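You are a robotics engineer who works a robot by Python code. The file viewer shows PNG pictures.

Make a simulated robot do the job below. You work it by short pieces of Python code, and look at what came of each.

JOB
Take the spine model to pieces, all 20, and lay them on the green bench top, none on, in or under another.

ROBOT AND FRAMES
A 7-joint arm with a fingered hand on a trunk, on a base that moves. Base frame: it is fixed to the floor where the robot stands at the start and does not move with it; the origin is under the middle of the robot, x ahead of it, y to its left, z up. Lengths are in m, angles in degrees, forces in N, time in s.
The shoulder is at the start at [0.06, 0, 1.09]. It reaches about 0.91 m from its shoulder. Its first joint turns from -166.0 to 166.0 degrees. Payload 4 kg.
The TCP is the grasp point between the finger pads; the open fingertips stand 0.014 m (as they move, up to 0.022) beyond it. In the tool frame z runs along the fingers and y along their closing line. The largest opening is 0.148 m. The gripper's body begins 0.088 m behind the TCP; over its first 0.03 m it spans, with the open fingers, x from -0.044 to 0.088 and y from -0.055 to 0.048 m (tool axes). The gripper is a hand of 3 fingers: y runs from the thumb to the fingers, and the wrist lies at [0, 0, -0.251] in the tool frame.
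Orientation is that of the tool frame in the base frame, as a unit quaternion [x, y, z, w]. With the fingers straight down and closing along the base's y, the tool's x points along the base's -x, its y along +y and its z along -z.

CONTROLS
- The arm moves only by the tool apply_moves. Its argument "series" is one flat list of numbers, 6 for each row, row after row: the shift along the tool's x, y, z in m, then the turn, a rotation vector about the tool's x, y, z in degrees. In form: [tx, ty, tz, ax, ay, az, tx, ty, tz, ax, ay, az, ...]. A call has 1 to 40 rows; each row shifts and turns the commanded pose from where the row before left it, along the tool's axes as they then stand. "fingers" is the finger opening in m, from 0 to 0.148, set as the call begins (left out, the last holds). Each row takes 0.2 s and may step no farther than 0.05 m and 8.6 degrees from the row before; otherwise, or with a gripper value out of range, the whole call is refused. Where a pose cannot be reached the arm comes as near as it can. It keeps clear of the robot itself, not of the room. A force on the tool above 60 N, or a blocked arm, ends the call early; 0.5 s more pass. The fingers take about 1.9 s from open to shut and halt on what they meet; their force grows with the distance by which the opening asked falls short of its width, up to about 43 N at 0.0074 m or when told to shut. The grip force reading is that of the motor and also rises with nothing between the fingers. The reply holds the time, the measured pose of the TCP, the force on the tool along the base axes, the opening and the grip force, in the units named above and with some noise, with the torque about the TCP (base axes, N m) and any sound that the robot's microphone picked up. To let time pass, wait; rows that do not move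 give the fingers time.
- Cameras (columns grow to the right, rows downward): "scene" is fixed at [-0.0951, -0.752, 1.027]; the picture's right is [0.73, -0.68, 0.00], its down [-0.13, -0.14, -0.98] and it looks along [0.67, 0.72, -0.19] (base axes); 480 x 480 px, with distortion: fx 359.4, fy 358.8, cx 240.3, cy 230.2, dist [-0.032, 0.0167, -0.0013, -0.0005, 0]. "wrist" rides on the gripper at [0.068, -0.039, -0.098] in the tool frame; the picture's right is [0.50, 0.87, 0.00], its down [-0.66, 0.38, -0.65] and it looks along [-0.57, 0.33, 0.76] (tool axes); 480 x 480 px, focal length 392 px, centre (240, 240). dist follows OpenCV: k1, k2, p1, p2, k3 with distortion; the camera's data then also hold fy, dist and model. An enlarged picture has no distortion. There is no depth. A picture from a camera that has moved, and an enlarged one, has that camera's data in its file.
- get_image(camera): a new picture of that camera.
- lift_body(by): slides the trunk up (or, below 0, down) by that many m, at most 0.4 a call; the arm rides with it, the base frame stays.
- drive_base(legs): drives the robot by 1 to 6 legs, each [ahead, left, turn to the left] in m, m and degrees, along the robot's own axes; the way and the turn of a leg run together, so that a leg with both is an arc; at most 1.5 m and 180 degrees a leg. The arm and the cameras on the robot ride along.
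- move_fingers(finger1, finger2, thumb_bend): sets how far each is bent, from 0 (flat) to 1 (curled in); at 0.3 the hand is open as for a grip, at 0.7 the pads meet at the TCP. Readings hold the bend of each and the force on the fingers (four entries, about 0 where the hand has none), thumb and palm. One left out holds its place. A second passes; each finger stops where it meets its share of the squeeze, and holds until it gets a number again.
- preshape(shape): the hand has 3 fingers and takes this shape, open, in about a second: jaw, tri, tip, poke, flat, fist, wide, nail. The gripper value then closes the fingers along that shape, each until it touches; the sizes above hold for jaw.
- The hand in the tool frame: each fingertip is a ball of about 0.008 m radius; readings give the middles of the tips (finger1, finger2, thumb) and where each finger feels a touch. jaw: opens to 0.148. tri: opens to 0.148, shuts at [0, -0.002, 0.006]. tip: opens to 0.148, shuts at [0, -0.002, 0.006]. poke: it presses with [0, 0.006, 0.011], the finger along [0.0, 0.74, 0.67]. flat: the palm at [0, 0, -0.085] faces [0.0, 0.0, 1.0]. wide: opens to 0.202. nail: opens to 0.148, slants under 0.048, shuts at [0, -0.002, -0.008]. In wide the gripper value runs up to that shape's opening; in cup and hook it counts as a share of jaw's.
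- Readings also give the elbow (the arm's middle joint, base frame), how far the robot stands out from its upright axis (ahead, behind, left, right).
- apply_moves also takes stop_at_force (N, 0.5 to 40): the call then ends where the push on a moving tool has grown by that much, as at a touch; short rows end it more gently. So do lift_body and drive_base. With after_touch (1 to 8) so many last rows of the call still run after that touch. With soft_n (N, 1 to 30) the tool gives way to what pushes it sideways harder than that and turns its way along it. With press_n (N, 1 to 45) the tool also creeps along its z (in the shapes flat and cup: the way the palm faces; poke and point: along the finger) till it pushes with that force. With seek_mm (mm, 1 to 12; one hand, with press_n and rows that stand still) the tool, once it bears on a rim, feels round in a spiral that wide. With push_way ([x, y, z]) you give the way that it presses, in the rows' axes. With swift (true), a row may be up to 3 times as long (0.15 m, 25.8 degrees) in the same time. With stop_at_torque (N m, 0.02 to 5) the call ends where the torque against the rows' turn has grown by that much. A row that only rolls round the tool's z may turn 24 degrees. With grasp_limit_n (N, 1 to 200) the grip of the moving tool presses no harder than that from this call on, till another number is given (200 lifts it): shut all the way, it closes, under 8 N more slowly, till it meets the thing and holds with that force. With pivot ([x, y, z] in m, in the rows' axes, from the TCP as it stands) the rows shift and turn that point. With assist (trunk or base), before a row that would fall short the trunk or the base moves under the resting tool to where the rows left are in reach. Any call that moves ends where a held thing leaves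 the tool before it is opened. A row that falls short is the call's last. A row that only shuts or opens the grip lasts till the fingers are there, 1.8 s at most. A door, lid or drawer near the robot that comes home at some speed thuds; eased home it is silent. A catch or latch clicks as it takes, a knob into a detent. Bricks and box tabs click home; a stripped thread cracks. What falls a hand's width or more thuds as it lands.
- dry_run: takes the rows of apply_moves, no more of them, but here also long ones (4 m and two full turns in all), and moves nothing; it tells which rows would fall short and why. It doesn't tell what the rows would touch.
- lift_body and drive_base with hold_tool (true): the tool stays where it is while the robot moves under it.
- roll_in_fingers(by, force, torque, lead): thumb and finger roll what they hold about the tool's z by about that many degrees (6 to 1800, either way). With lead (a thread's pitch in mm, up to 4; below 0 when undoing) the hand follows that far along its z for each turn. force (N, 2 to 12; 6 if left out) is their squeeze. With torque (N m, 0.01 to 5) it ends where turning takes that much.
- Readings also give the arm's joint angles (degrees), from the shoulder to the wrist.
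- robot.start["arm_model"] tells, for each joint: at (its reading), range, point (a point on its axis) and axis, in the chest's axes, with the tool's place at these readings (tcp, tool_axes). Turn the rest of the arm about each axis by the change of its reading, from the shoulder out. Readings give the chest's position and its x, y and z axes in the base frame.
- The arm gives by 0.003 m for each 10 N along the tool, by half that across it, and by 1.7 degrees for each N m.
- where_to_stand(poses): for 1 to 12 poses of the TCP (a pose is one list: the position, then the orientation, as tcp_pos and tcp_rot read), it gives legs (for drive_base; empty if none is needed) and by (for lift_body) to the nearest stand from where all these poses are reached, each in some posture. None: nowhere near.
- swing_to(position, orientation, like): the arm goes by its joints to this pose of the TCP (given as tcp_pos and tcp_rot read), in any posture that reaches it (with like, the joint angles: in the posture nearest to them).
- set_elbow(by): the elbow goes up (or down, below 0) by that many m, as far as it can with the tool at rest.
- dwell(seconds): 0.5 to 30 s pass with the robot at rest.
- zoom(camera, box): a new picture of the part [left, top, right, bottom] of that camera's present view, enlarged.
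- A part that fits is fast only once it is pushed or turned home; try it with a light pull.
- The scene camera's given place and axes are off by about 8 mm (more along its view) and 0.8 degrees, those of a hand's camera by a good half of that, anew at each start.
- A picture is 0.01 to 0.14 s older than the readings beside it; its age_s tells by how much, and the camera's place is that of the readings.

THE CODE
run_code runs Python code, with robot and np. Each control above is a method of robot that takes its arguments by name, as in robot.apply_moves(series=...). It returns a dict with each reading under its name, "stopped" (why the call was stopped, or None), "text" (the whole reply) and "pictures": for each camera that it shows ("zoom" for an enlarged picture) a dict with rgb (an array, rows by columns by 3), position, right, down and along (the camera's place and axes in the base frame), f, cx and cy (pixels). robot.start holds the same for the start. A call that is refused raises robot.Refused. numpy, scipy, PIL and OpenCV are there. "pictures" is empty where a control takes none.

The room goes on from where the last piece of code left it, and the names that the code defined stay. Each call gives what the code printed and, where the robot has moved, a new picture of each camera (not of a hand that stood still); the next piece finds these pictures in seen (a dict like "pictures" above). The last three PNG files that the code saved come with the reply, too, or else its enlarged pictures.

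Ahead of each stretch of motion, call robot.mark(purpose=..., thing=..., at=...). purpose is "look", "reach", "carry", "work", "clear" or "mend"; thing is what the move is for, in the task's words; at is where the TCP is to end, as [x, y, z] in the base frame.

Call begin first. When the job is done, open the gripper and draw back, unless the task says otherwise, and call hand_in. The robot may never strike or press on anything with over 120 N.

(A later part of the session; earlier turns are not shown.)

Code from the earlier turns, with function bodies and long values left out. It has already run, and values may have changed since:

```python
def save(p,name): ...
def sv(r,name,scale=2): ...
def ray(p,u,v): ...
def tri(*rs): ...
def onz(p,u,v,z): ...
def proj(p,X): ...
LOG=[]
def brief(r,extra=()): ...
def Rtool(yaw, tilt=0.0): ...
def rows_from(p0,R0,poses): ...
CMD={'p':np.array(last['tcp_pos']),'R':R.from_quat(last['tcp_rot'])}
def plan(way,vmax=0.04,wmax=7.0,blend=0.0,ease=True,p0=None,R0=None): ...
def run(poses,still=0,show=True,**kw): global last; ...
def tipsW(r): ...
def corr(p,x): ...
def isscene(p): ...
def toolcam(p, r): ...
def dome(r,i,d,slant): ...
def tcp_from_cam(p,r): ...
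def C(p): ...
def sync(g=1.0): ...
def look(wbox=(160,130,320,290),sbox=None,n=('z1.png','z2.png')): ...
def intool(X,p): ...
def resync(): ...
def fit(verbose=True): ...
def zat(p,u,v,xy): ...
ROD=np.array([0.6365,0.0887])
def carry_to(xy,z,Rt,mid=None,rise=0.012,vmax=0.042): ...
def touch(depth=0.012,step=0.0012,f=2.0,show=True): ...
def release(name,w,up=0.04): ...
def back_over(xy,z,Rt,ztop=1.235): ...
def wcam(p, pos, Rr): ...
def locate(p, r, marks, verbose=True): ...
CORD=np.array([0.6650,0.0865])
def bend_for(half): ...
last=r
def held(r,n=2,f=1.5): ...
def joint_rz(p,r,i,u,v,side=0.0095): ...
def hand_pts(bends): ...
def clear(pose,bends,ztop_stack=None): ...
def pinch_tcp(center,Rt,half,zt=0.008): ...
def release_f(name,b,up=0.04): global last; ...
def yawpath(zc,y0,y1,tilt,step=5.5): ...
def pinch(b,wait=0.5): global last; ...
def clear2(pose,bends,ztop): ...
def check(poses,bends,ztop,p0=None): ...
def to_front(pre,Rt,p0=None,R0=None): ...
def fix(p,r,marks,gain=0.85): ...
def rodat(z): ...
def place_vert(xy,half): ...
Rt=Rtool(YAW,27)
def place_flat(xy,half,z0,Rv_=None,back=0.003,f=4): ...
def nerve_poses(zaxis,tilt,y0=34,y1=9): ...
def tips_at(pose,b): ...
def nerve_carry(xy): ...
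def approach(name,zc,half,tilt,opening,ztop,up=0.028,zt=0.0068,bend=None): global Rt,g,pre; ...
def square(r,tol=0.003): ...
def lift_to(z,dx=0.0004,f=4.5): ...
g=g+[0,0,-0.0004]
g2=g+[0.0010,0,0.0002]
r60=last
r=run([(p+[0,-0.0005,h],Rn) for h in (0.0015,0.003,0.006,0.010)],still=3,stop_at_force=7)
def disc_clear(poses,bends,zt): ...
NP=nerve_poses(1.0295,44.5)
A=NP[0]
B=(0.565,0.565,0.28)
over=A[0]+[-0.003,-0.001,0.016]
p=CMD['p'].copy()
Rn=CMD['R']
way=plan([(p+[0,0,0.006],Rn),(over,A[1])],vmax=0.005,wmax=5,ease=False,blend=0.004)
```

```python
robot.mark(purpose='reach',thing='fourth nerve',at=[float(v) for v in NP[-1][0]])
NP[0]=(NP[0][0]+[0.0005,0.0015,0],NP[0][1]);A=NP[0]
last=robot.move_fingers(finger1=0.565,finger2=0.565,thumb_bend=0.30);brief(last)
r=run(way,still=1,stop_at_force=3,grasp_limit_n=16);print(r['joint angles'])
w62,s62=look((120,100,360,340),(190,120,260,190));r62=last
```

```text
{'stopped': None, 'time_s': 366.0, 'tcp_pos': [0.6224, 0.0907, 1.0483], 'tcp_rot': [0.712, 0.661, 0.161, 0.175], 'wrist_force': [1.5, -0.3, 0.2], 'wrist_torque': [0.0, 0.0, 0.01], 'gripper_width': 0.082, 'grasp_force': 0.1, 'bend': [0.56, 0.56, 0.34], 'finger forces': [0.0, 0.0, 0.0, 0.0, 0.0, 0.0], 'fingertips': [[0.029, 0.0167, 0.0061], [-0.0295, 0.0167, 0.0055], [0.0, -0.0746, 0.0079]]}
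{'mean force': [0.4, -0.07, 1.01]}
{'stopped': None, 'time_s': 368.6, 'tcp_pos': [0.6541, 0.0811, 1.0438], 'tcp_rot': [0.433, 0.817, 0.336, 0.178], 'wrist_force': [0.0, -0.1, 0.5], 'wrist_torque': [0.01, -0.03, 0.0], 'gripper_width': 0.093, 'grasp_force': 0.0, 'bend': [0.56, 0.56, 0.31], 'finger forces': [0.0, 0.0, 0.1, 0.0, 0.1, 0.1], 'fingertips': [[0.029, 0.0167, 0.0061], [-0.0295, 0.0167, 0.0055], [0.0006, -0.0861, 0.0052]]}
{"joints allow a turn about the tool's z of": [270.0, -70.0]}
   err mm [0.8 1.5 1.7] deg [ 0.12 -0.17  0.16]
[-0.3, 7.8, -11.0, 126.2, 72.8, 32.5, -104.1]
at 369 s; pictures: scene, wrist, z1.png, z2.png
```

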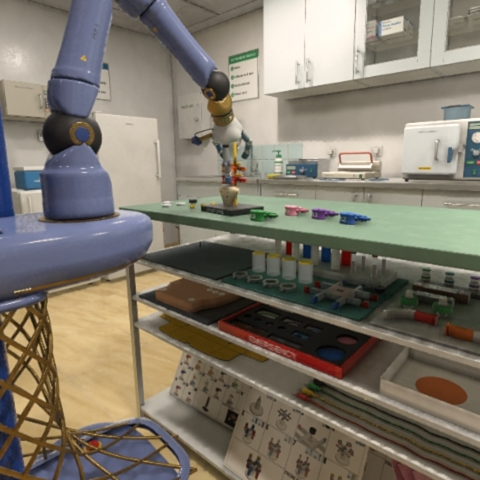

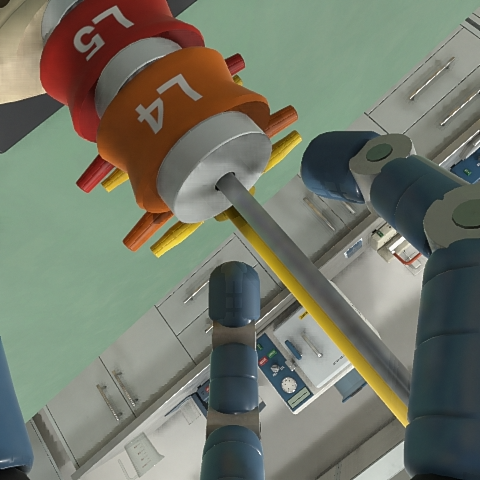

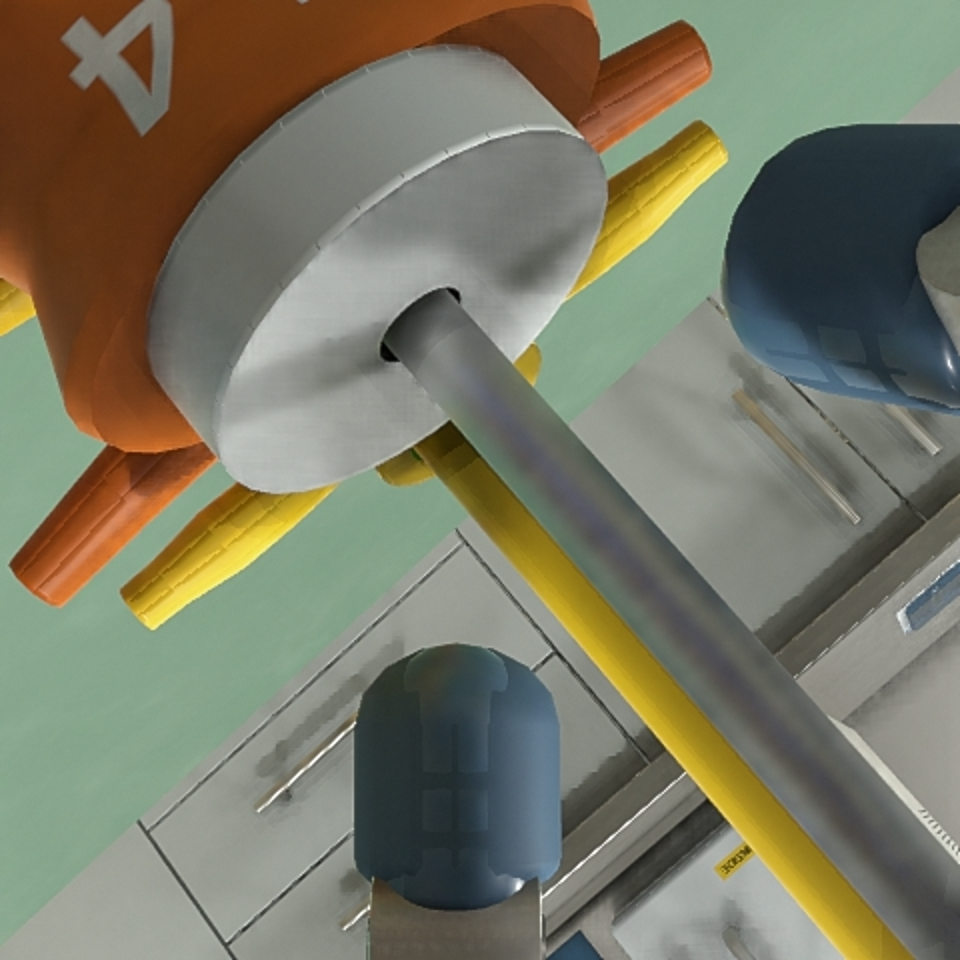

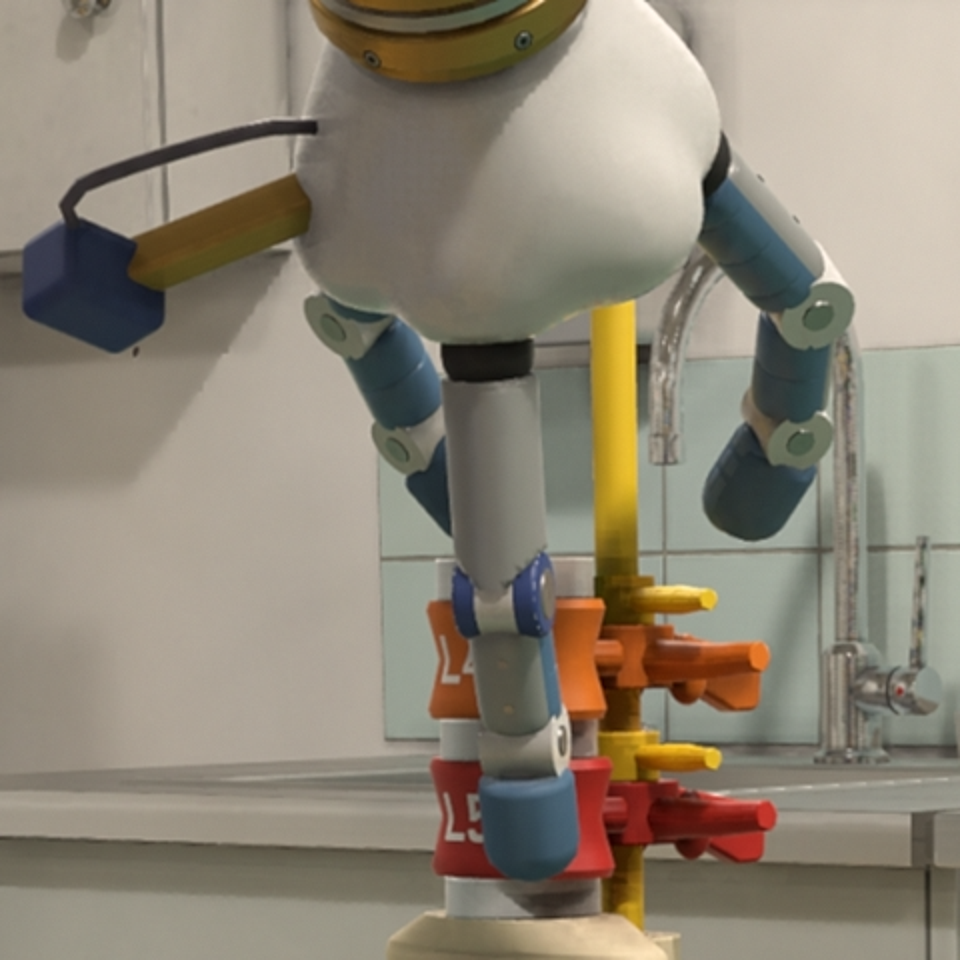

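```python
import inspect
fix(w62,r62,[(rodat(1.0395),420,324)],0.7)
way=plan([A],vmax=0.004,ease=False)+plan(NP[1:],vmax=0.004,wmax=4.5,ease=False,p0=A[0],R0=A[1])
r63=run(way,still=1,stop_at_force=2.5)
w63,s63=look((160,130,320,290),(200,130,360,290))
```

```text
tcp [0.6543 0.0824 1.0451] shift [0.878  0.869  1.8802] res [0.6 0.3]
e [1.2809 2.0879 2.3048]
{'stopped': None, 'time_s': 371.7, 'tcp_pos': [0.6535, 0.0855, 1.0318], 'tcp_rot': [0.598, 0.706, 0.287, 0.248], 'wrist_force': [0.1, -0.6, 0.0], 'wrist_torque': [-0.02, -0.01, 0.03], 'gripper_width': 0.093, 'grasp_force': 0.1, 'bend': [0.56, 0.56, 0.31], 'finger forces': [0.0, 0.0, 0.1, 0.0, 0.1, 0.1], 'fingertips': [[0.029, 0.0167, 0.0061], [-0.0295, 0.0167, 0.0055], [0.0006, -0.0861, 0.0052]]}
{"joints allow a turn about the tool's z of": [340.0, -60.0]}
   err mm [-1.2  0.6 -0.5] deg [-0.38 -0.14  0.31]
at 372 s; pictures: scene, wrist, z1.png, z2.png
```

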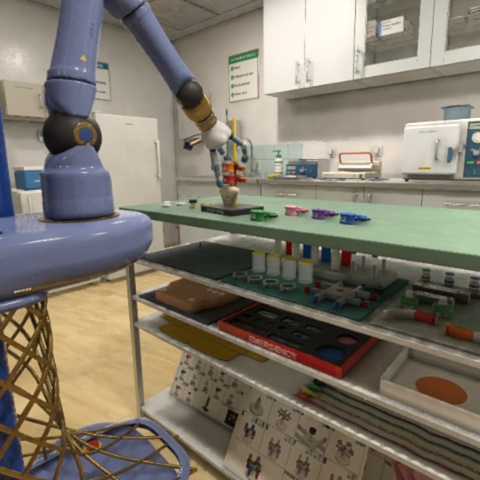

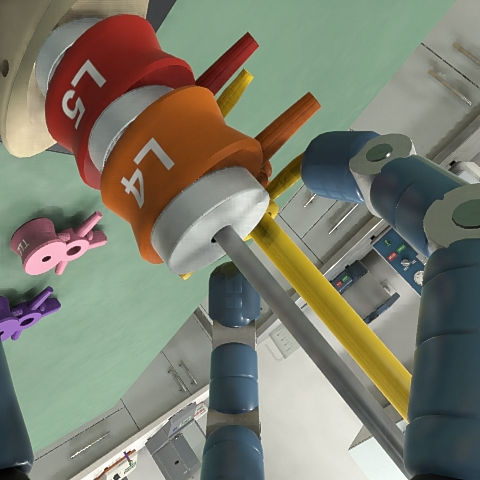

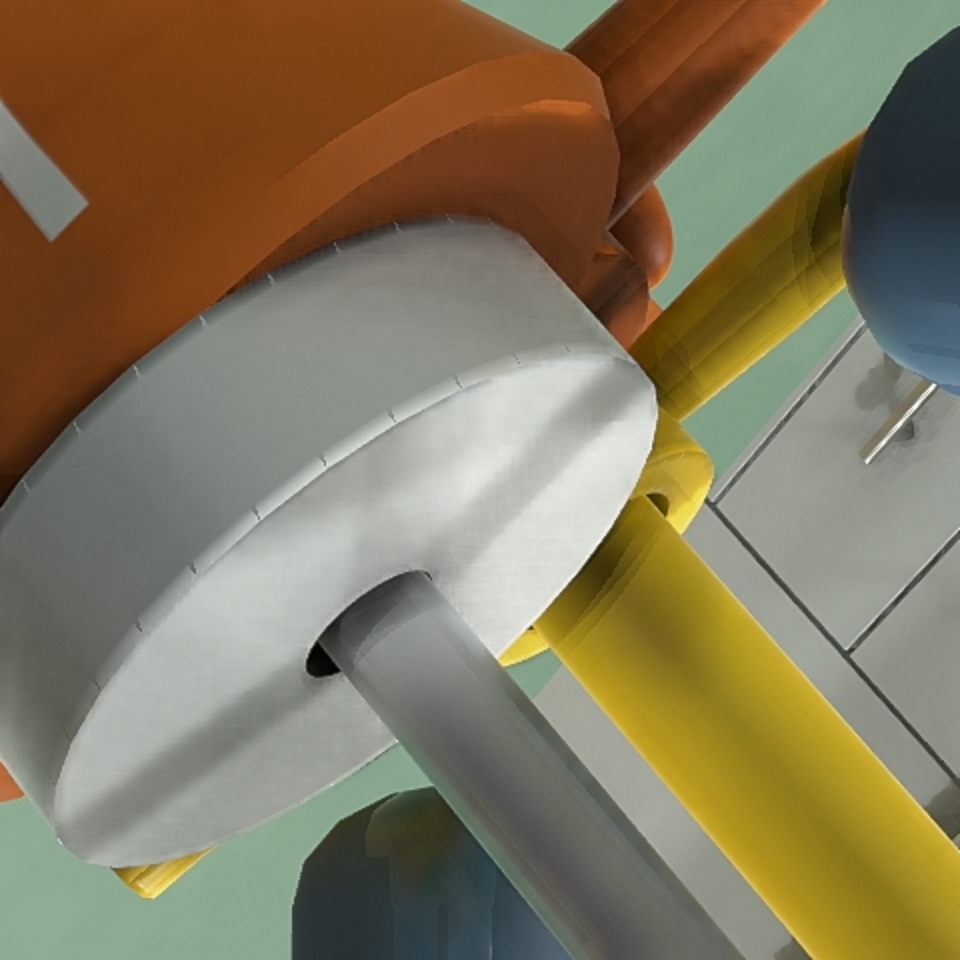

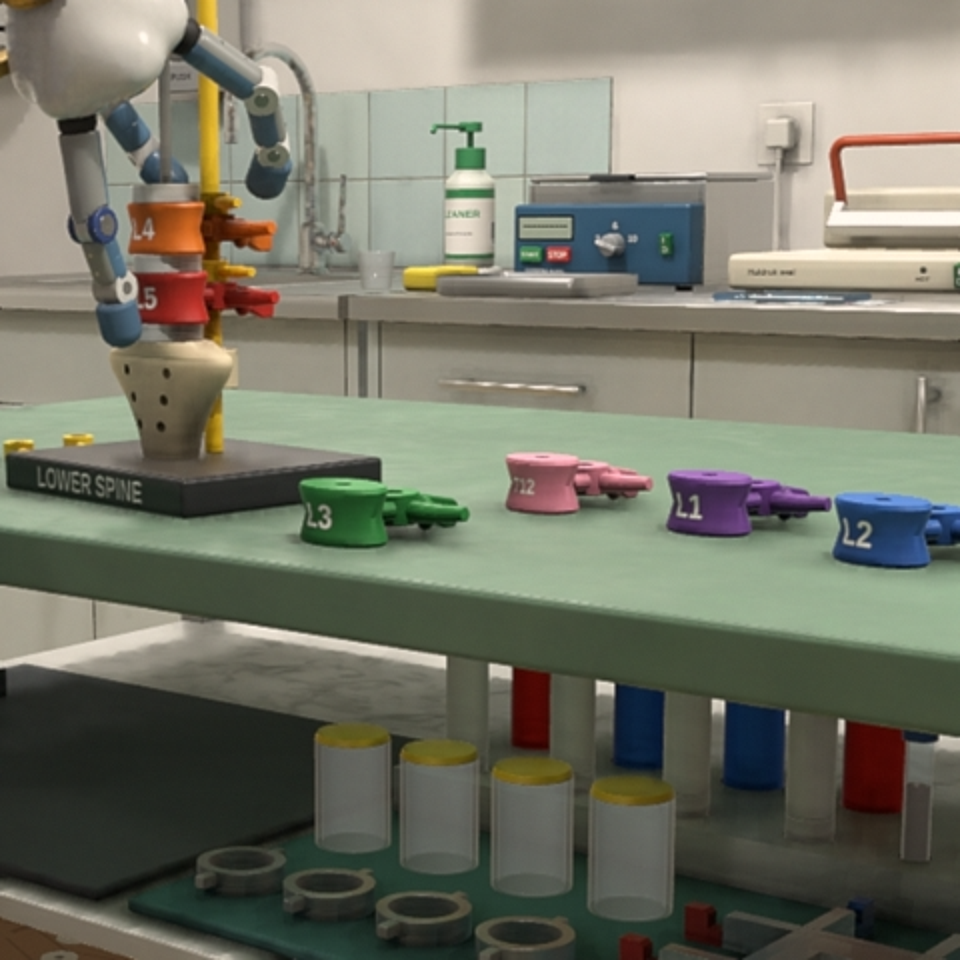

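```python
pos,Rr=locate(w63,r63,[(rodat(1.0395),375,607)])
print(tipsW(r63))
print(pos+Rr.apply(np.array(r63['fingertips'])))
print('ring',zat(w63,600,570,CORD))
for i,(rr,a,b) in enumerate(LOG[-45:]):
    print(len(LOG)-45+i,rr['time_s'],rr['tcp_pos'],np.round(a,4),rr['bend'],rr['finger forces'][:2],rr['wrist_force'],rr['stopped'])
```

```text
tcp [0.6546 0.0843 1.0336] shift [ 0.5276 -0.5544  1.9928] res [0.4 0.6]
[[0.6648 0.1168 1.039 ]
 [0.6738 0.059  1.0398]
 [0.5966 0.0763 0.9677]]
[[0.6659 0.1155 1.0408]
 [0.6749 0.0577 1.0416]
 [0.5976 0.0751 0.9695]]
ring [0.6647 0.0858 1.0372]
54 253.6 [0.6666, 0.2688, 0.9015] [0.667  0.2687 0.901 ] [0.64, 0.65, 0.42] [7.7, 7.7] [-0.1, 1.0, 0.4] None
55 255.5 [0.6673, 0.2704, 0.8963] [0.667  0.2687 0.8878] [0.65, 0.65, 0.42] [6.5, 5.9] [-0.7, 0.4, 0.2] stopped in row 7: the force on the tool changed by as much as was asked; the commanded pose now lies on the row's line, as far along as the tool got
56 258.0 [0.6664, 0.2689, 0.9375] [0.6673 0.2704 0.9363] [0.57, 0.57, 0.58] [0.0, 0.0] [0.3, 0.6, 1.4] None
57 260.5 [0.5911, 0.0899, 1.1114] [0.5915 0.092  1.1149] [0.51, 0.51, 0.51] [0.0, 0.0] [-1.2, 0.0, 0.5] None
58 261.9 [0.6069, 0.0883, 1.0986] [0.6069 0.0909 1.0995] [0.51, 0.51, 0.51] [0.0, 0.0] [0.3, 0.7, -0.3] None
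59 263.4 [0.6194, 0.0902, 1.0871] [0.6195 0.09   1.0869] [0.51, 0.51, 0.51] [0.0, 0.0] [0.1, 0.3, 0.1] None
60 270.1 [0.6202, 0.0905, 1.2142] [0.6198 0.09   1.2129] [0.57, 0.57, 0.51] [6.9, 6.8] [0.1, 0.1, -0.1] None
61 274.0 [0.6853, -0.2872, 0.9278] [ 0.6872 -0.2888  0.929 ] [0.57, 0.57, 0.51] [6.9, 7.0] [-0.4, 0.4, -0.1] None
62 277.5 [0.6785, -0.2868, 0.9014] [ 0.6792 -0.2888  0.8971] [0.57, 0.57, 0.51] [7.5, 7.5] [0.5, 1.3, 1.4] stopped in row 15: the force on the tool changed by as much as was asked; the commanded pose now lies on the row's line, as far along as the tool got
63 279.6 [0.6779, -0.2876, 0.9377] [ 0.6785 -0.2868  0.9414] [0.53, 0.53, 0.54] [0.0, 0.1] [0.3, -0.3, 0.0] None
64 282.8 [0.5942, 0.0886, 1.0991] [0.5937 0.0919 1.0983] [0.53, 0.53, 0.54] [0.1, 0.0] [0.2, 0.7, -0.3] None
65 284.1 [0.611, 0.0881, 1.0827] [0.6091 0.0908 1.0851] [0.53, 0.53, 0.54] [0.0, 0.0] [0.6, 0.9, 0.4] None
66 285.4 [0.622, 0.0915, 1.0747] [0.6217 0.0899 1.0743] [0.53, 0.53, 0.54] [0.0, 0.1] [-0.8, 0.2, 0.7] None
67 286.0 [0.6208, 0.0904, 1.0739] [0.6217 0.0899 1.0736] [0.53, 0.53, 0.54] [0.1, 0.0] [0.3, -0.6, -0.9] None
68 288.6 [0.6221, 0.0886, 1.089] [0.6223 0.0899 1.0886] [0.59, 0.61, 0.54] [5.3, 6.0] [0.9, -0.2, -1.1] None
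69 293.0 [0.6235, 0.0892, 1.1882] [0.6223 0.0905 1.188 ] [0.59, 0.61, 0.54] [5.3, 6.1] [0.2, -0.5, -0.9] None
70 294.5 [0.6217, 0.0904, 1.2096] [0.6223 0.0905 1.208 ] [0.59, 0.61, 0.54] [5.9, 6.0] [-0.3, 0.3, 0.2] None
71 297.8 [0.5726, 0.3678, 0.9138] [0.576  0.369  0.9125] [0.59, 0.61, 0.54] [5.8, 5.8] [-0.5, 0.6, 0.2] None
72 300.5 [0.5727, 0.3676, 0.896] [0.573  0.369  0.8923] [0.6, 0.62, 0.54] [6.0, 5.0] [0.2, -0.6, 0.8] stopped in row 11: the force on the tool changed by as much as was asked; the commanded pose now lies on the row's line, as far along as the tool got
73 303.1 [0.5728, 0.3683, 0.9372] [0.5727 0.3676 0.936 ] [0.56, 0.56, 0.3] [0.1, 0.1] [-0.3, 0.2, -0.5] None
74 305.9 [0.5876, 0.0815, 1.0838] [0.5883 0.0797 1.085 ] [0.56, 0.56, 0.3] [0.0, 0.0] [-1.4, 0.5, -0.1] None
75 308.9 [0.6539, 0.08, 1.0762] [0.6523 0.0797 1.077 ] [0.56, 0.56, 0.3] [0.0, 0.1] [-0.7, 0.3, 0.1] None
76 311.8 [0.6531, 0.0839, 1.0665] [0.6547 0.0849 1.0672] [0.56, 0.56, 0.3] [0.0, 0.0] [0.6, 0.2, -1.1] None
77 312.1 [0.6531, 0.0839, 1.0665] [0.6547 0.0849 1.0672] [0.56, 0.56, 0.3] [0.1, 0.0] [-0.3, 1.0, -1.0] None
78 318.7 [0.6556, 0.0851, 1.1906] [0.6553 0.0849 1.19  ] [0.65, 0.66, 0.3] [7.7, 7.7] [0.3, 0.5, 0.2] None
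79 322.0 [0.6334, 0.2718, 0.9168] [0.6363 0.2708 0.916 ] [0.65, 0.66, 0.3] [7.5, 7.6] [-0.7, -0.6, 0.0] None
80 325.3 [0.6212, 0.2709, 0.8948] [0.6223 0.2688 0.8918] [0.66, 0.67, 0.3] [5.6, 6.4] [0.4, -0.4, 2.1] stopped in row 14: the force on the tool changed by as much as was asked; the commanded pose now lies on the row's line, as far along as the tool got
81 327.6 [0.6219, 0.2697, 0.9347] [0.6212 0.2709 0.9348] [0.57, 0.57, 0.58] [0.1, 0.1] [0.6, -0.2, 0.7] None
82 329.9 [0.5923, 0.0916, 1.0845] [0.5905 0.0921 1.0806] [0.5, 0.5, 0.5] [0.1, 0.0] [0.7, 0.0, -0.6] None
83 331.5 [0.6048, 0.0908, 1.0672] [0.6059 0.091  1.0652] [0.5, 0.5, 0.5] [0.0, 0.0] [0.0, 0.2, 0.4] None
84 332.9 [0.6184, 0.0893, 1.0509] [0.6185 0.0901 1.0526] [0.5, 0.5, 0.5] [0.0, 0.1] [0.4, 0.7, 0.9] None
85 341.1 [0.6201, 0.0889, 1.2116] [0.6189 0.0901 1.213 ] [0.55, 0.58, 0.5] [5.4, 5.5] [0.1, -0.6, -1.0] None
86 344.2 [0.5806, -0.0882, 0.9287] [ 0.5813 -0.0887  0.929 ] [0.55, 0.58, 0.5] [5.4, 5.6] [-0.2, 0.0, -0.8] None
87 347.8 [0.5744, -0.0902, 0.8988] [ 0.5733 -0.0887  0.8971] [0.56, 0.58, 0.5] [5.9, 5.7] [0.1, 0.3, 0.2] stopped in row 15: the force on the tool changed by as much as was asked; the commanded pose now lies on the row's line, as far along as the tool got
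88 349.3 [0.5719, -0.0881, 0.9414] [ 0.5744 -0.0902  0.9388] [0.53, 0.54, 0.53] [0.1, 0.0] [0.2, 0.7, 0.3] None
89 351.6 [0.5942, 0.093, 1.0641] [0.5937 0.0919 1.063 ] [0.53, 0.53, 0.53] [0.1, 0.1] [0.5, 0.9, -1.0] None
90 353.1 [0.6095, 0.092, 1.05] [0.6091 0.0908 1.0498] [0.53, 0.53, 0.53] [0.1, 0.0] [-1.0, -0.7, -0.4] None
91 354.4 [0.6221, 0.09, 1.0389] [0.6217 0.0899 1.0386] [0.53, 0.53, 0.53] [0.0, 0.0] [0.8, -0.7, 0.5] None
92 357.1 [0.6232, 0.0894, 1.0551] [0.6222 0.0899 1.0536] [0.58, 0.61, 0.53] [4.6, 5.1] [3.3, -1.0, -1.1] None
93 359.6 [0.6227, 0.0885, 1.0931] [0.6222 0.0899 1.208 ] [0.64, 0.63, 0.53] [0.1, 0.0] [0.0, 0.4, 0.9] stopped in row 10: the force on the tool changed by as much as was asked; the commanded pose now lies on the row's line, as far along as the tool got
94 360.7 [0.6219, 0.0913, 1.0579] [0.6227 0.0899 1.0568] [0.53, 0.53, 0.54] [0.0, 0.1] [-0.6, 0.5, 0.6] None
95 362.1 [0.6238, 0.0911, 1.0385] [0.6227 0.0899 1.0388] [0.53, 0.53, 0.54] [0.0, 0.0] [0.5, 0.5, 0.6] None
96 364.7 [0.6229, 0.0915, 1.0507] [0.6227 0.0894 1.0488] [0.64, 0.63, 0.54] [3.9, 2.3] [1.5, 0.1, 5.0] None
97 368.6 [0.6541, 0.0811, 1.0438] [0.6533 0.0796 1.0421] [0.56, 0.56, 0.31] [0.0, 0.0] [0.0, -0.1, 0.5] None
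98 371.7 [0.6535, 0.0855, 1.0318] [0.6547 0.0849 1.0323] [0.56, 0.56, 0.31] [0.0, 0.0] [0.1, -0.6, 0.0] None
at 372 s; pictures: none, as the robot has not moved
```

```python
r64=pinch(0.67);print(square(r64));print(tipsW(r64))
w64,s64=look((160,130,320,290),(200,130,300,230))
```

```text
{'stopped': None, 'time_s': 372.9, 'tcp_pos': [0.6537, 0.0857, 1.0318], 'tcp_rot': [0.598, 0.706, 0.287, 0.248], 'wrist_force': [0.0, 1.3, 2.1], 'wrist_torque': [0.02, 0.02, 0.01], 'gripper_width': 0.0812, 'grasp_force': 3.2, 'bend': [0.64, 0.65, 0.31], 'finger forces': [3.0, 2.8, 0.1, 0.1, 0.0, 0.0], 'fingertips': [[0.015, 0.0081, 0.0071], [-0.0154, 0.0079, 0.0069], [0.0006, -0.0861, 0.0052]]}
{'mean force': [0.21, -0.11, 0.18], 'touch': [[0.0091, 0.0079, 0.0078], [-0.0091, 0.0087, 0.0072], None]}
touch offsets [[-0.2, 0.7], [0.8, 0.3]]
True
[[0.6619 0.1022 1.0323]
 [0.6665 0.0722 1.0325]
 [0.5968 0.0765 0.9677]]
at 373 s; pictures: scene, wrist, z1.png, z2.png
```

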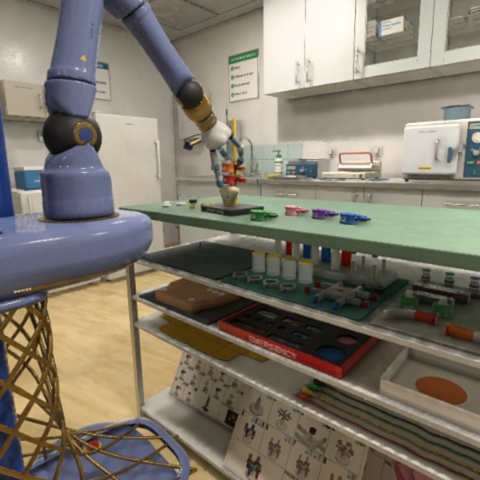

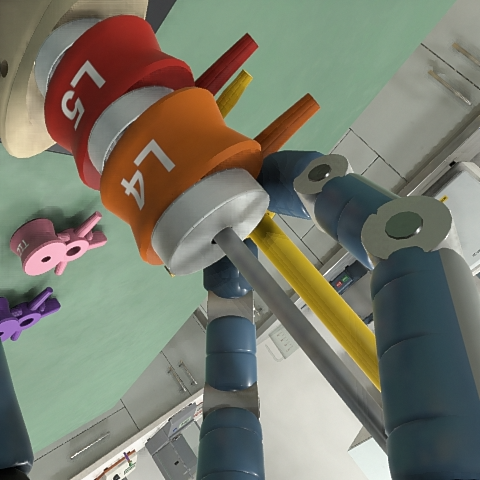

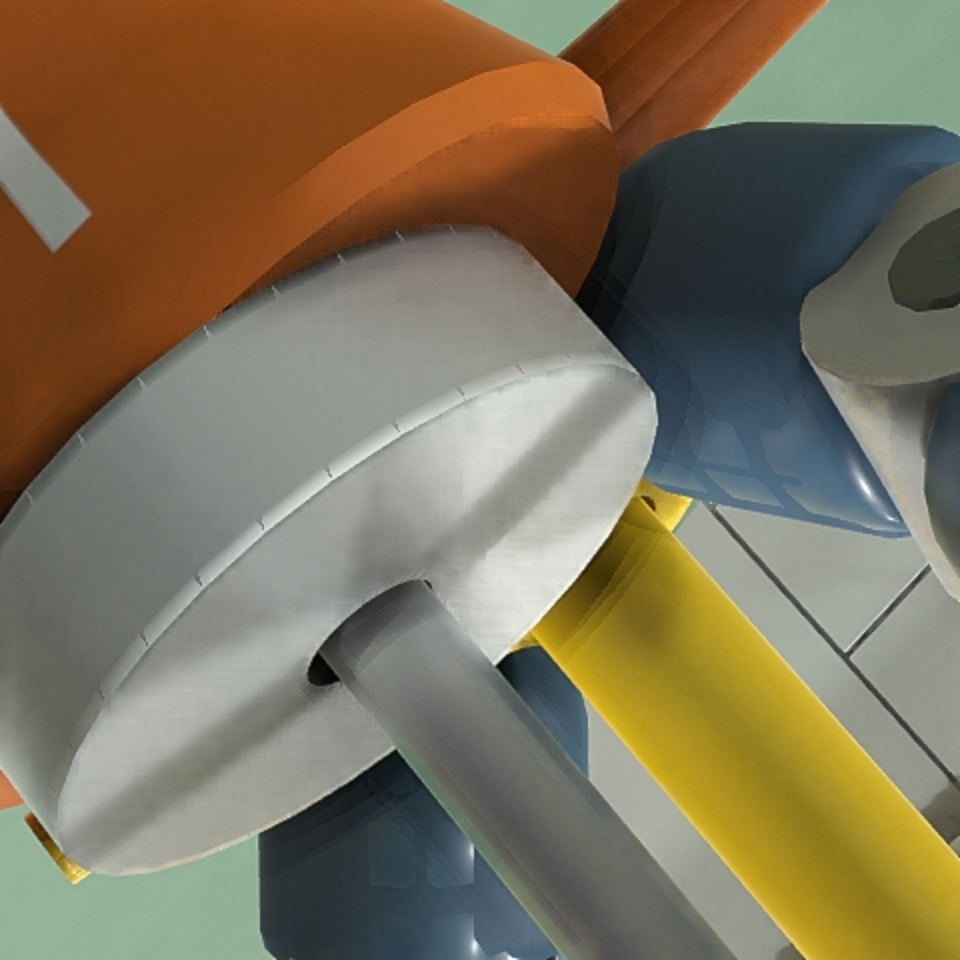

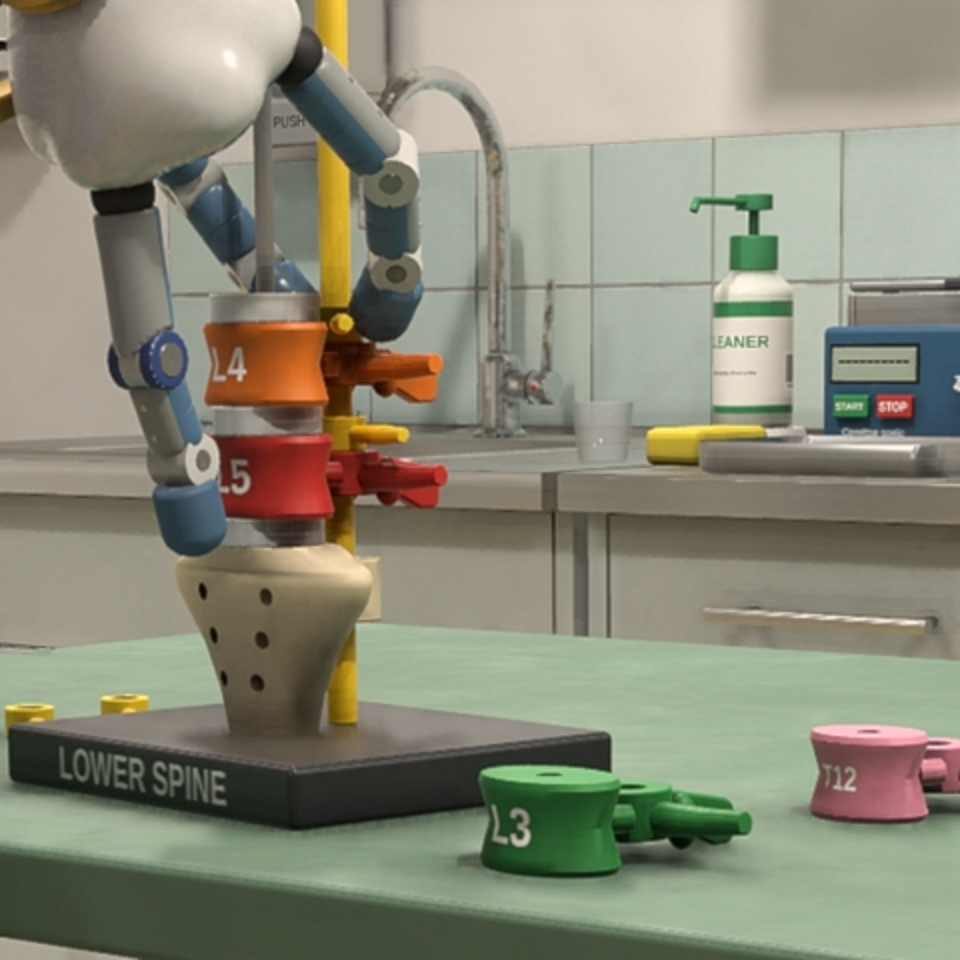

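```python
robot.mark(purpose='carry',thing='fourth nerve',at=[0.577,0.269,0.895])
r=lift_to(1.19,dx=0.0006,f=3.5)
w65,s65=look((160,130,320,290),(190,70,290,170))
```

```text
{'stopped': None, 'time_s': 379.9, 'tcp_pos': [0.6523, 0.0859, 1.19], 'tcp_rot': [0.599, 0.706, 0.287, 0.247], 'wrist_force': [0.3, -0.7, 0.3], 'wrist_torque': [-0.03, -0.01, 0.0], 'gripper_width': 0.0811, 'grasp_force': 7.4, 'bend': [0.65, 0.65, 0.31], 'finger forces': [7.8, 7.8, 0.0, 0.1, 0.0, 0.0], 'fingertips': [[0.015, 0.0081, 0.0071], [-0.0136, 0.007, 0.0074], [0.0006, -0.0861, 0.0052]]}
{'touch': [[0.0096, 0.0079, 0.0078], [-0.0092, 0.0064, 0.0068], None], "joints allow a turn about the tool's z of": [230.0, -220.0]}
   err mm [-3.  1.  0.] deg [-0.28 -0.03  0.26]
at 380 s; pictures: scene, wrist, z1.png, z2.png
```

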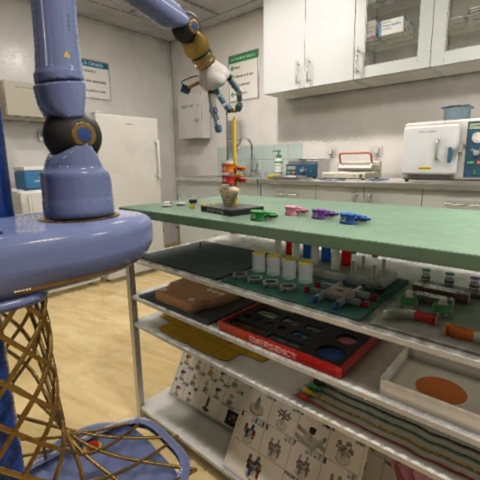

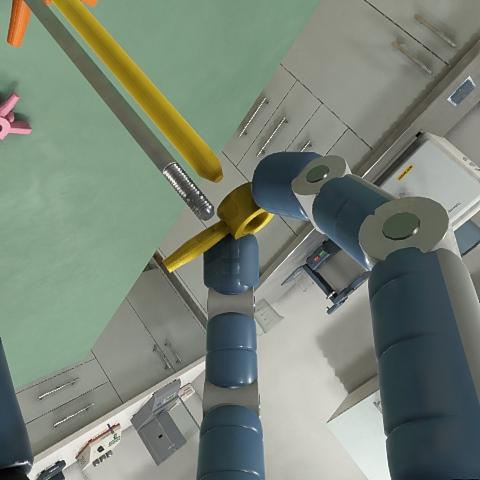

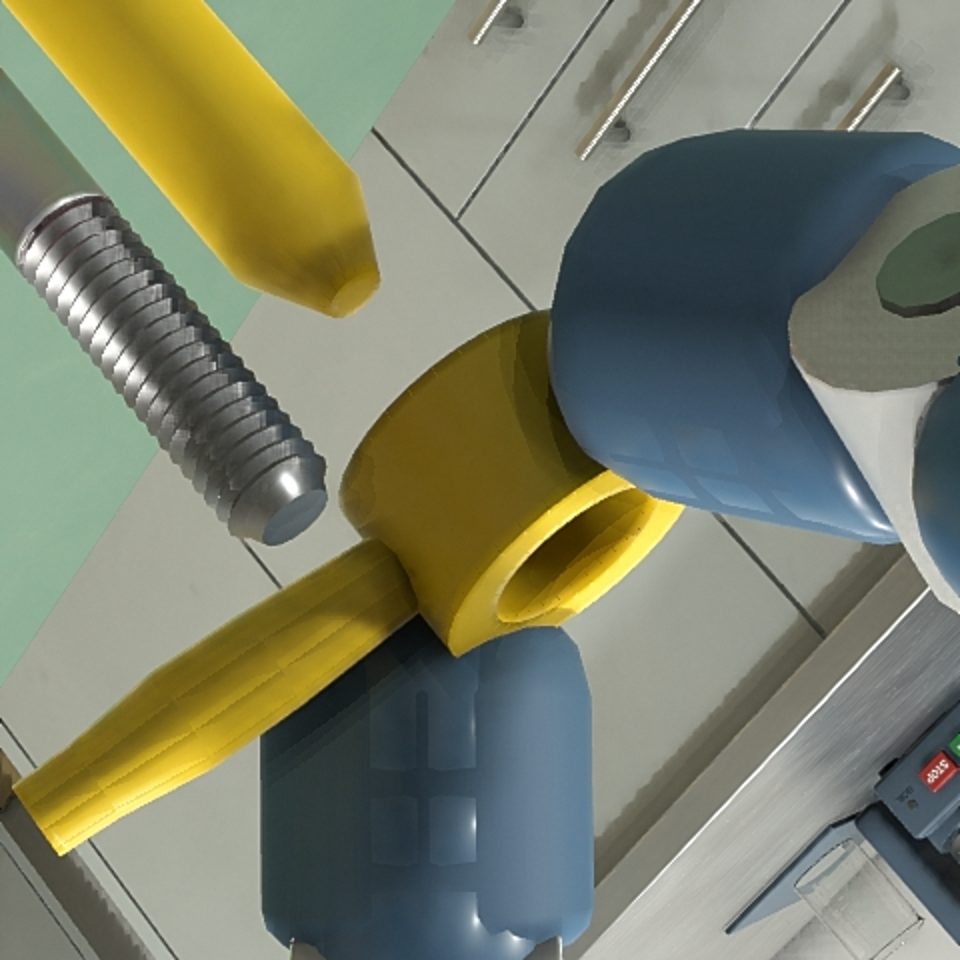

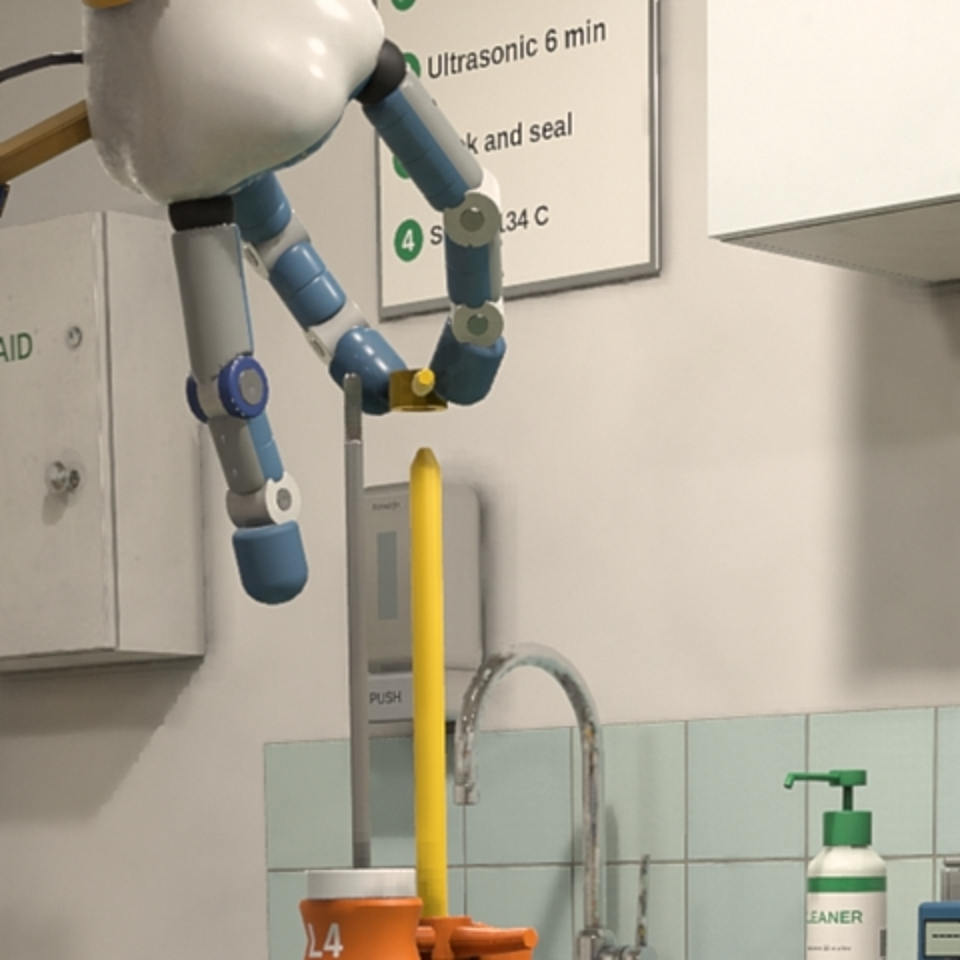

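```python
way,way2=nerve_carry([0.585,0.27])
print(check(way,(0.65,0.65,0.31),1.04))
r=run(way)
if held(r):
    r=run(way2,stop_at_force=5)
w66,s66=look((160,130,320,290),(140,160,240,260))
```

```text
clear mm {'rod': (19.7, 'f1_2tip', 0), 'cord': (19.9, 'f1_2tip', 0), 'body': (89.0, 'th_2tip', 0), 'proc': (123.6, 'palm', 12), 'sacrum': (95.9, 'f2_0', 13), 'plate': (55.8, 'f2_1', 13), 'table': (20.0, '', 13)}
{'rod': (19.7, 'f1_2tip', 0), 'cord': (19.9, 'f1_2tip', 0), 'body': (89.0, 'th_2tip', 0), 'proc': (123.6, 'palm', 12), 'sacrum': (95.9, 'f2_0', 13), 'plate': (55.8, 'f2_1', 13), 'table': (20.0, '', 13)}
{'stopped': None, 'time_s': 383.2, 'tcp_pos': [0.5881, 0.2684, 0.917], 'tcp_rot': [0.648, 0.761, -0.001, 0.002], 'wrist_force': [0.2, 0.3, -0.2], 'wrist_torque': [0.01, 0.02, -0.01], 'gripper_width': 0.0812, 'grasp_force': 7.2, 'bend': [0.65, 0.65, 0.31], 'finger forces': [7.2, 7.4, 0.0, 0.0, 0.1, 0.0], 'fingertips': [[0.015, 0.0081, 0.0071], [-0.0136, 0.007, 0.0074], [0.0006, -0.0861, 0.0052]]}
{'touch': [[0.0107, 0.0093, 0.0078], [-0.008, 0.0073, 0.0072], None], "joints allow a turn about the tool's z of": [200.0, -240.0]}
   err mm [-3.2 -2.4  1. ] deg [-0.24 -0.1   0.17]
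{'stopped': "stopped in row 12: the force on the tool changed by as much as was asked; the commanded pose now lies on the row's line, as far along as the tool got", 'time_s': 386.0, 'tcp_pos': [0.5736, 0.268, 0.8968], 'tcp_rot': [0.647, 0.763, 0.0, 0.003], 'wrist_force': [0.8, 0.3, 2.6], 'wrist_torque': [0.03, -0.04, -0.01], 'gripper_width': 0.0812, 'grasp_force': 7.0, 'bend': [0.65, 0.65, 0.31], 'finger forces': [6.8, 6.8, 0.0, 0.0, 0.1, 0.0], 'fingertips': [[0.015, 0.0081, 0.0071], [-0.0136, 0.007, 0.0074], [0.0006, -0.0861, 0.0052]]}
{'touch': [[0.0095, 0.0083, 0.0068], [-0.0085, 0.007, 0.0066], None], "joints allow a turn about the tool's z of": [200.0, -240.0], 'stopped in row 12': "the force on the tool changed by as much as was asked; the commanded pose now lies on the row's line, as far along as the tool got"}
   err mm [-3.7 -0.8  5. ] deg [-0.22 -0.26  0.41]
at 386 s; pictures: scene, wrist, z1.png, z2.png
```

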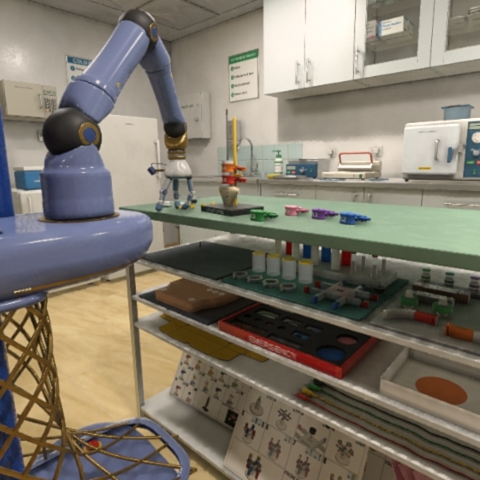

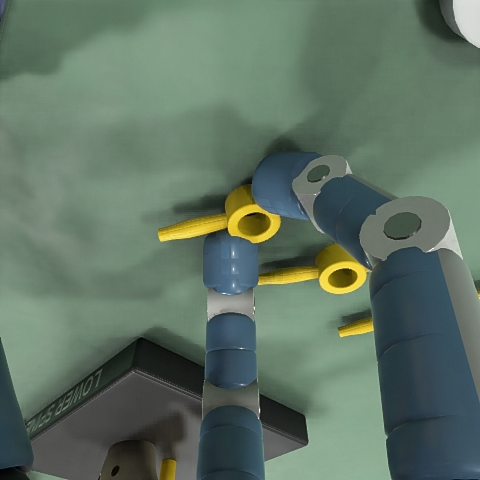

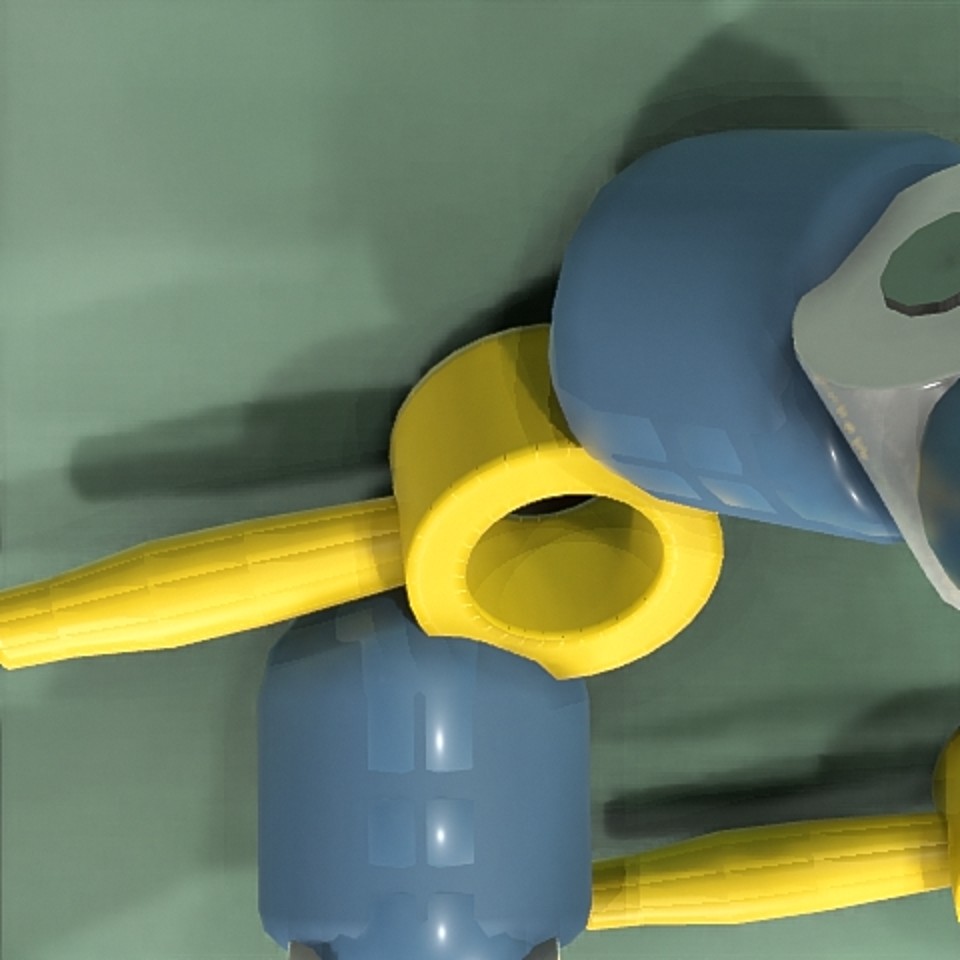

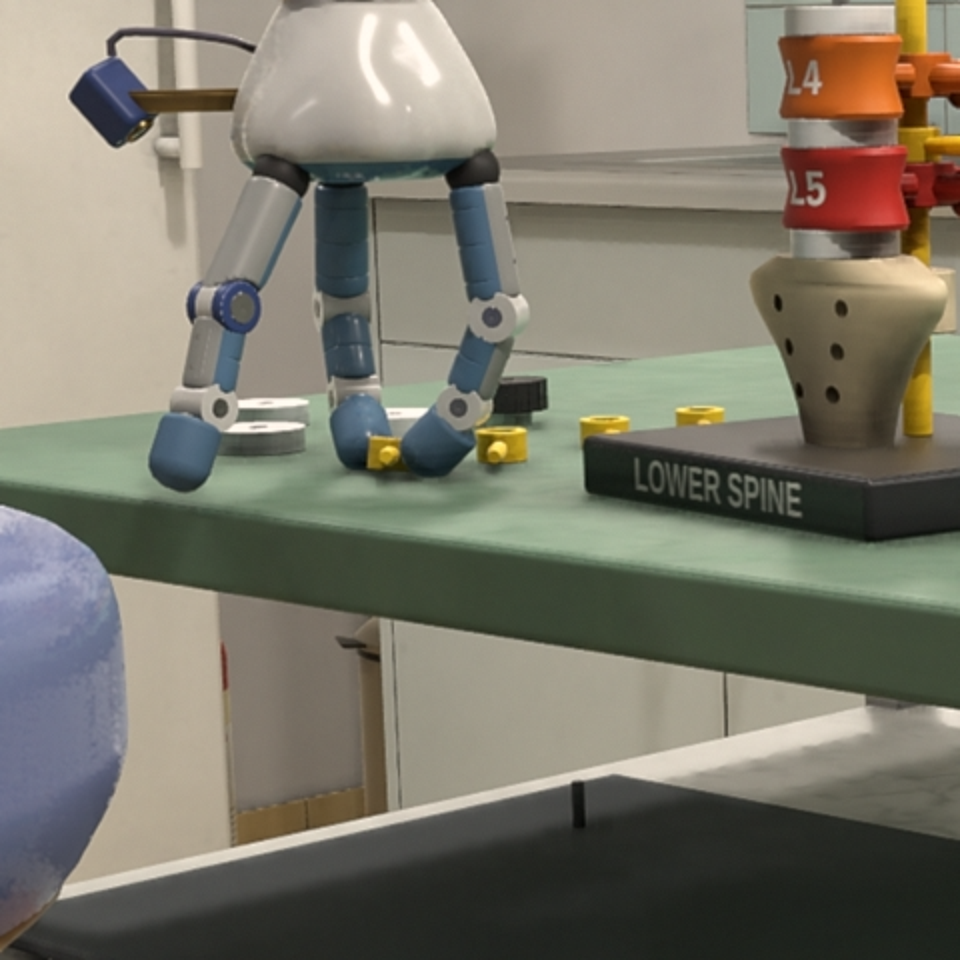

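```python
release('fourth nerve',0.046)
r67=approach('vertebra L4',1.0185,0.030,25,0.076,1.040)
w67,s67=look((160,130,320,290),(190,130,290,230))
```

```text
clear mm {'rod': (34.7, 'f1_2tip', 7), 'cord': (51.9, 'f1_2tip', 7), 'body': (18.1, 'f1_2tip', 7), 'proc': (119.0, 'f1_2tip', 7), 'sacrum': (81.3, 'f1_2tip', 7), 'plate': (53.6, 'f2_2tip', 0), 'table': (46.0, '', 0)}
at grip {'rod': (8.0, 'palm'), 'cord': (28.3, 'f1_2tip'), 'body': (-1.9, 'f2_2tip'), 'proc': (51.9, 'f1_2tip'), 'sacrum': (50.3, 'f1_2tip'), 'plate': (83.6, 'th_2tip'), 'table': (102.6, '')}
{'stopped': None, 'time_s': 391.8, 'tcp_pos': [0.6061, 0.092, 1.0287], 'tcp_rot': [0.72, 0.66, 0.148, 0.157], 'wrist_force': [-0.2, -0.3, -0.2], 'wrist_torque': [0.03, 0.03, 0.03], 'gripper_width': 0.0756, 'grasp_force': 0.1, 'bend': [0.5, 0.49, 0.49], 'finger forces': [0.0, 0.1, 0.1, 0.0, 0.1, 0.0], 'fingertips': [[0.039, 0.0232, 0.0062], [-0.04, 0.0227, 0.0066], [-0.0006, -0.0465, 0.0063]]}
{"joints allow a turn about the tool's z of": [150.0, -200.0]}
   err mm [ 0.7  0.9 -1.2] deg [ 0.34  0.06 -0.4 ]
[-5.0, 3.0, 5.0, 124.5, -13.1, 28.7, 25.1]
at 392 s; pictures: scene, wrist, z1.png, z2.png
```

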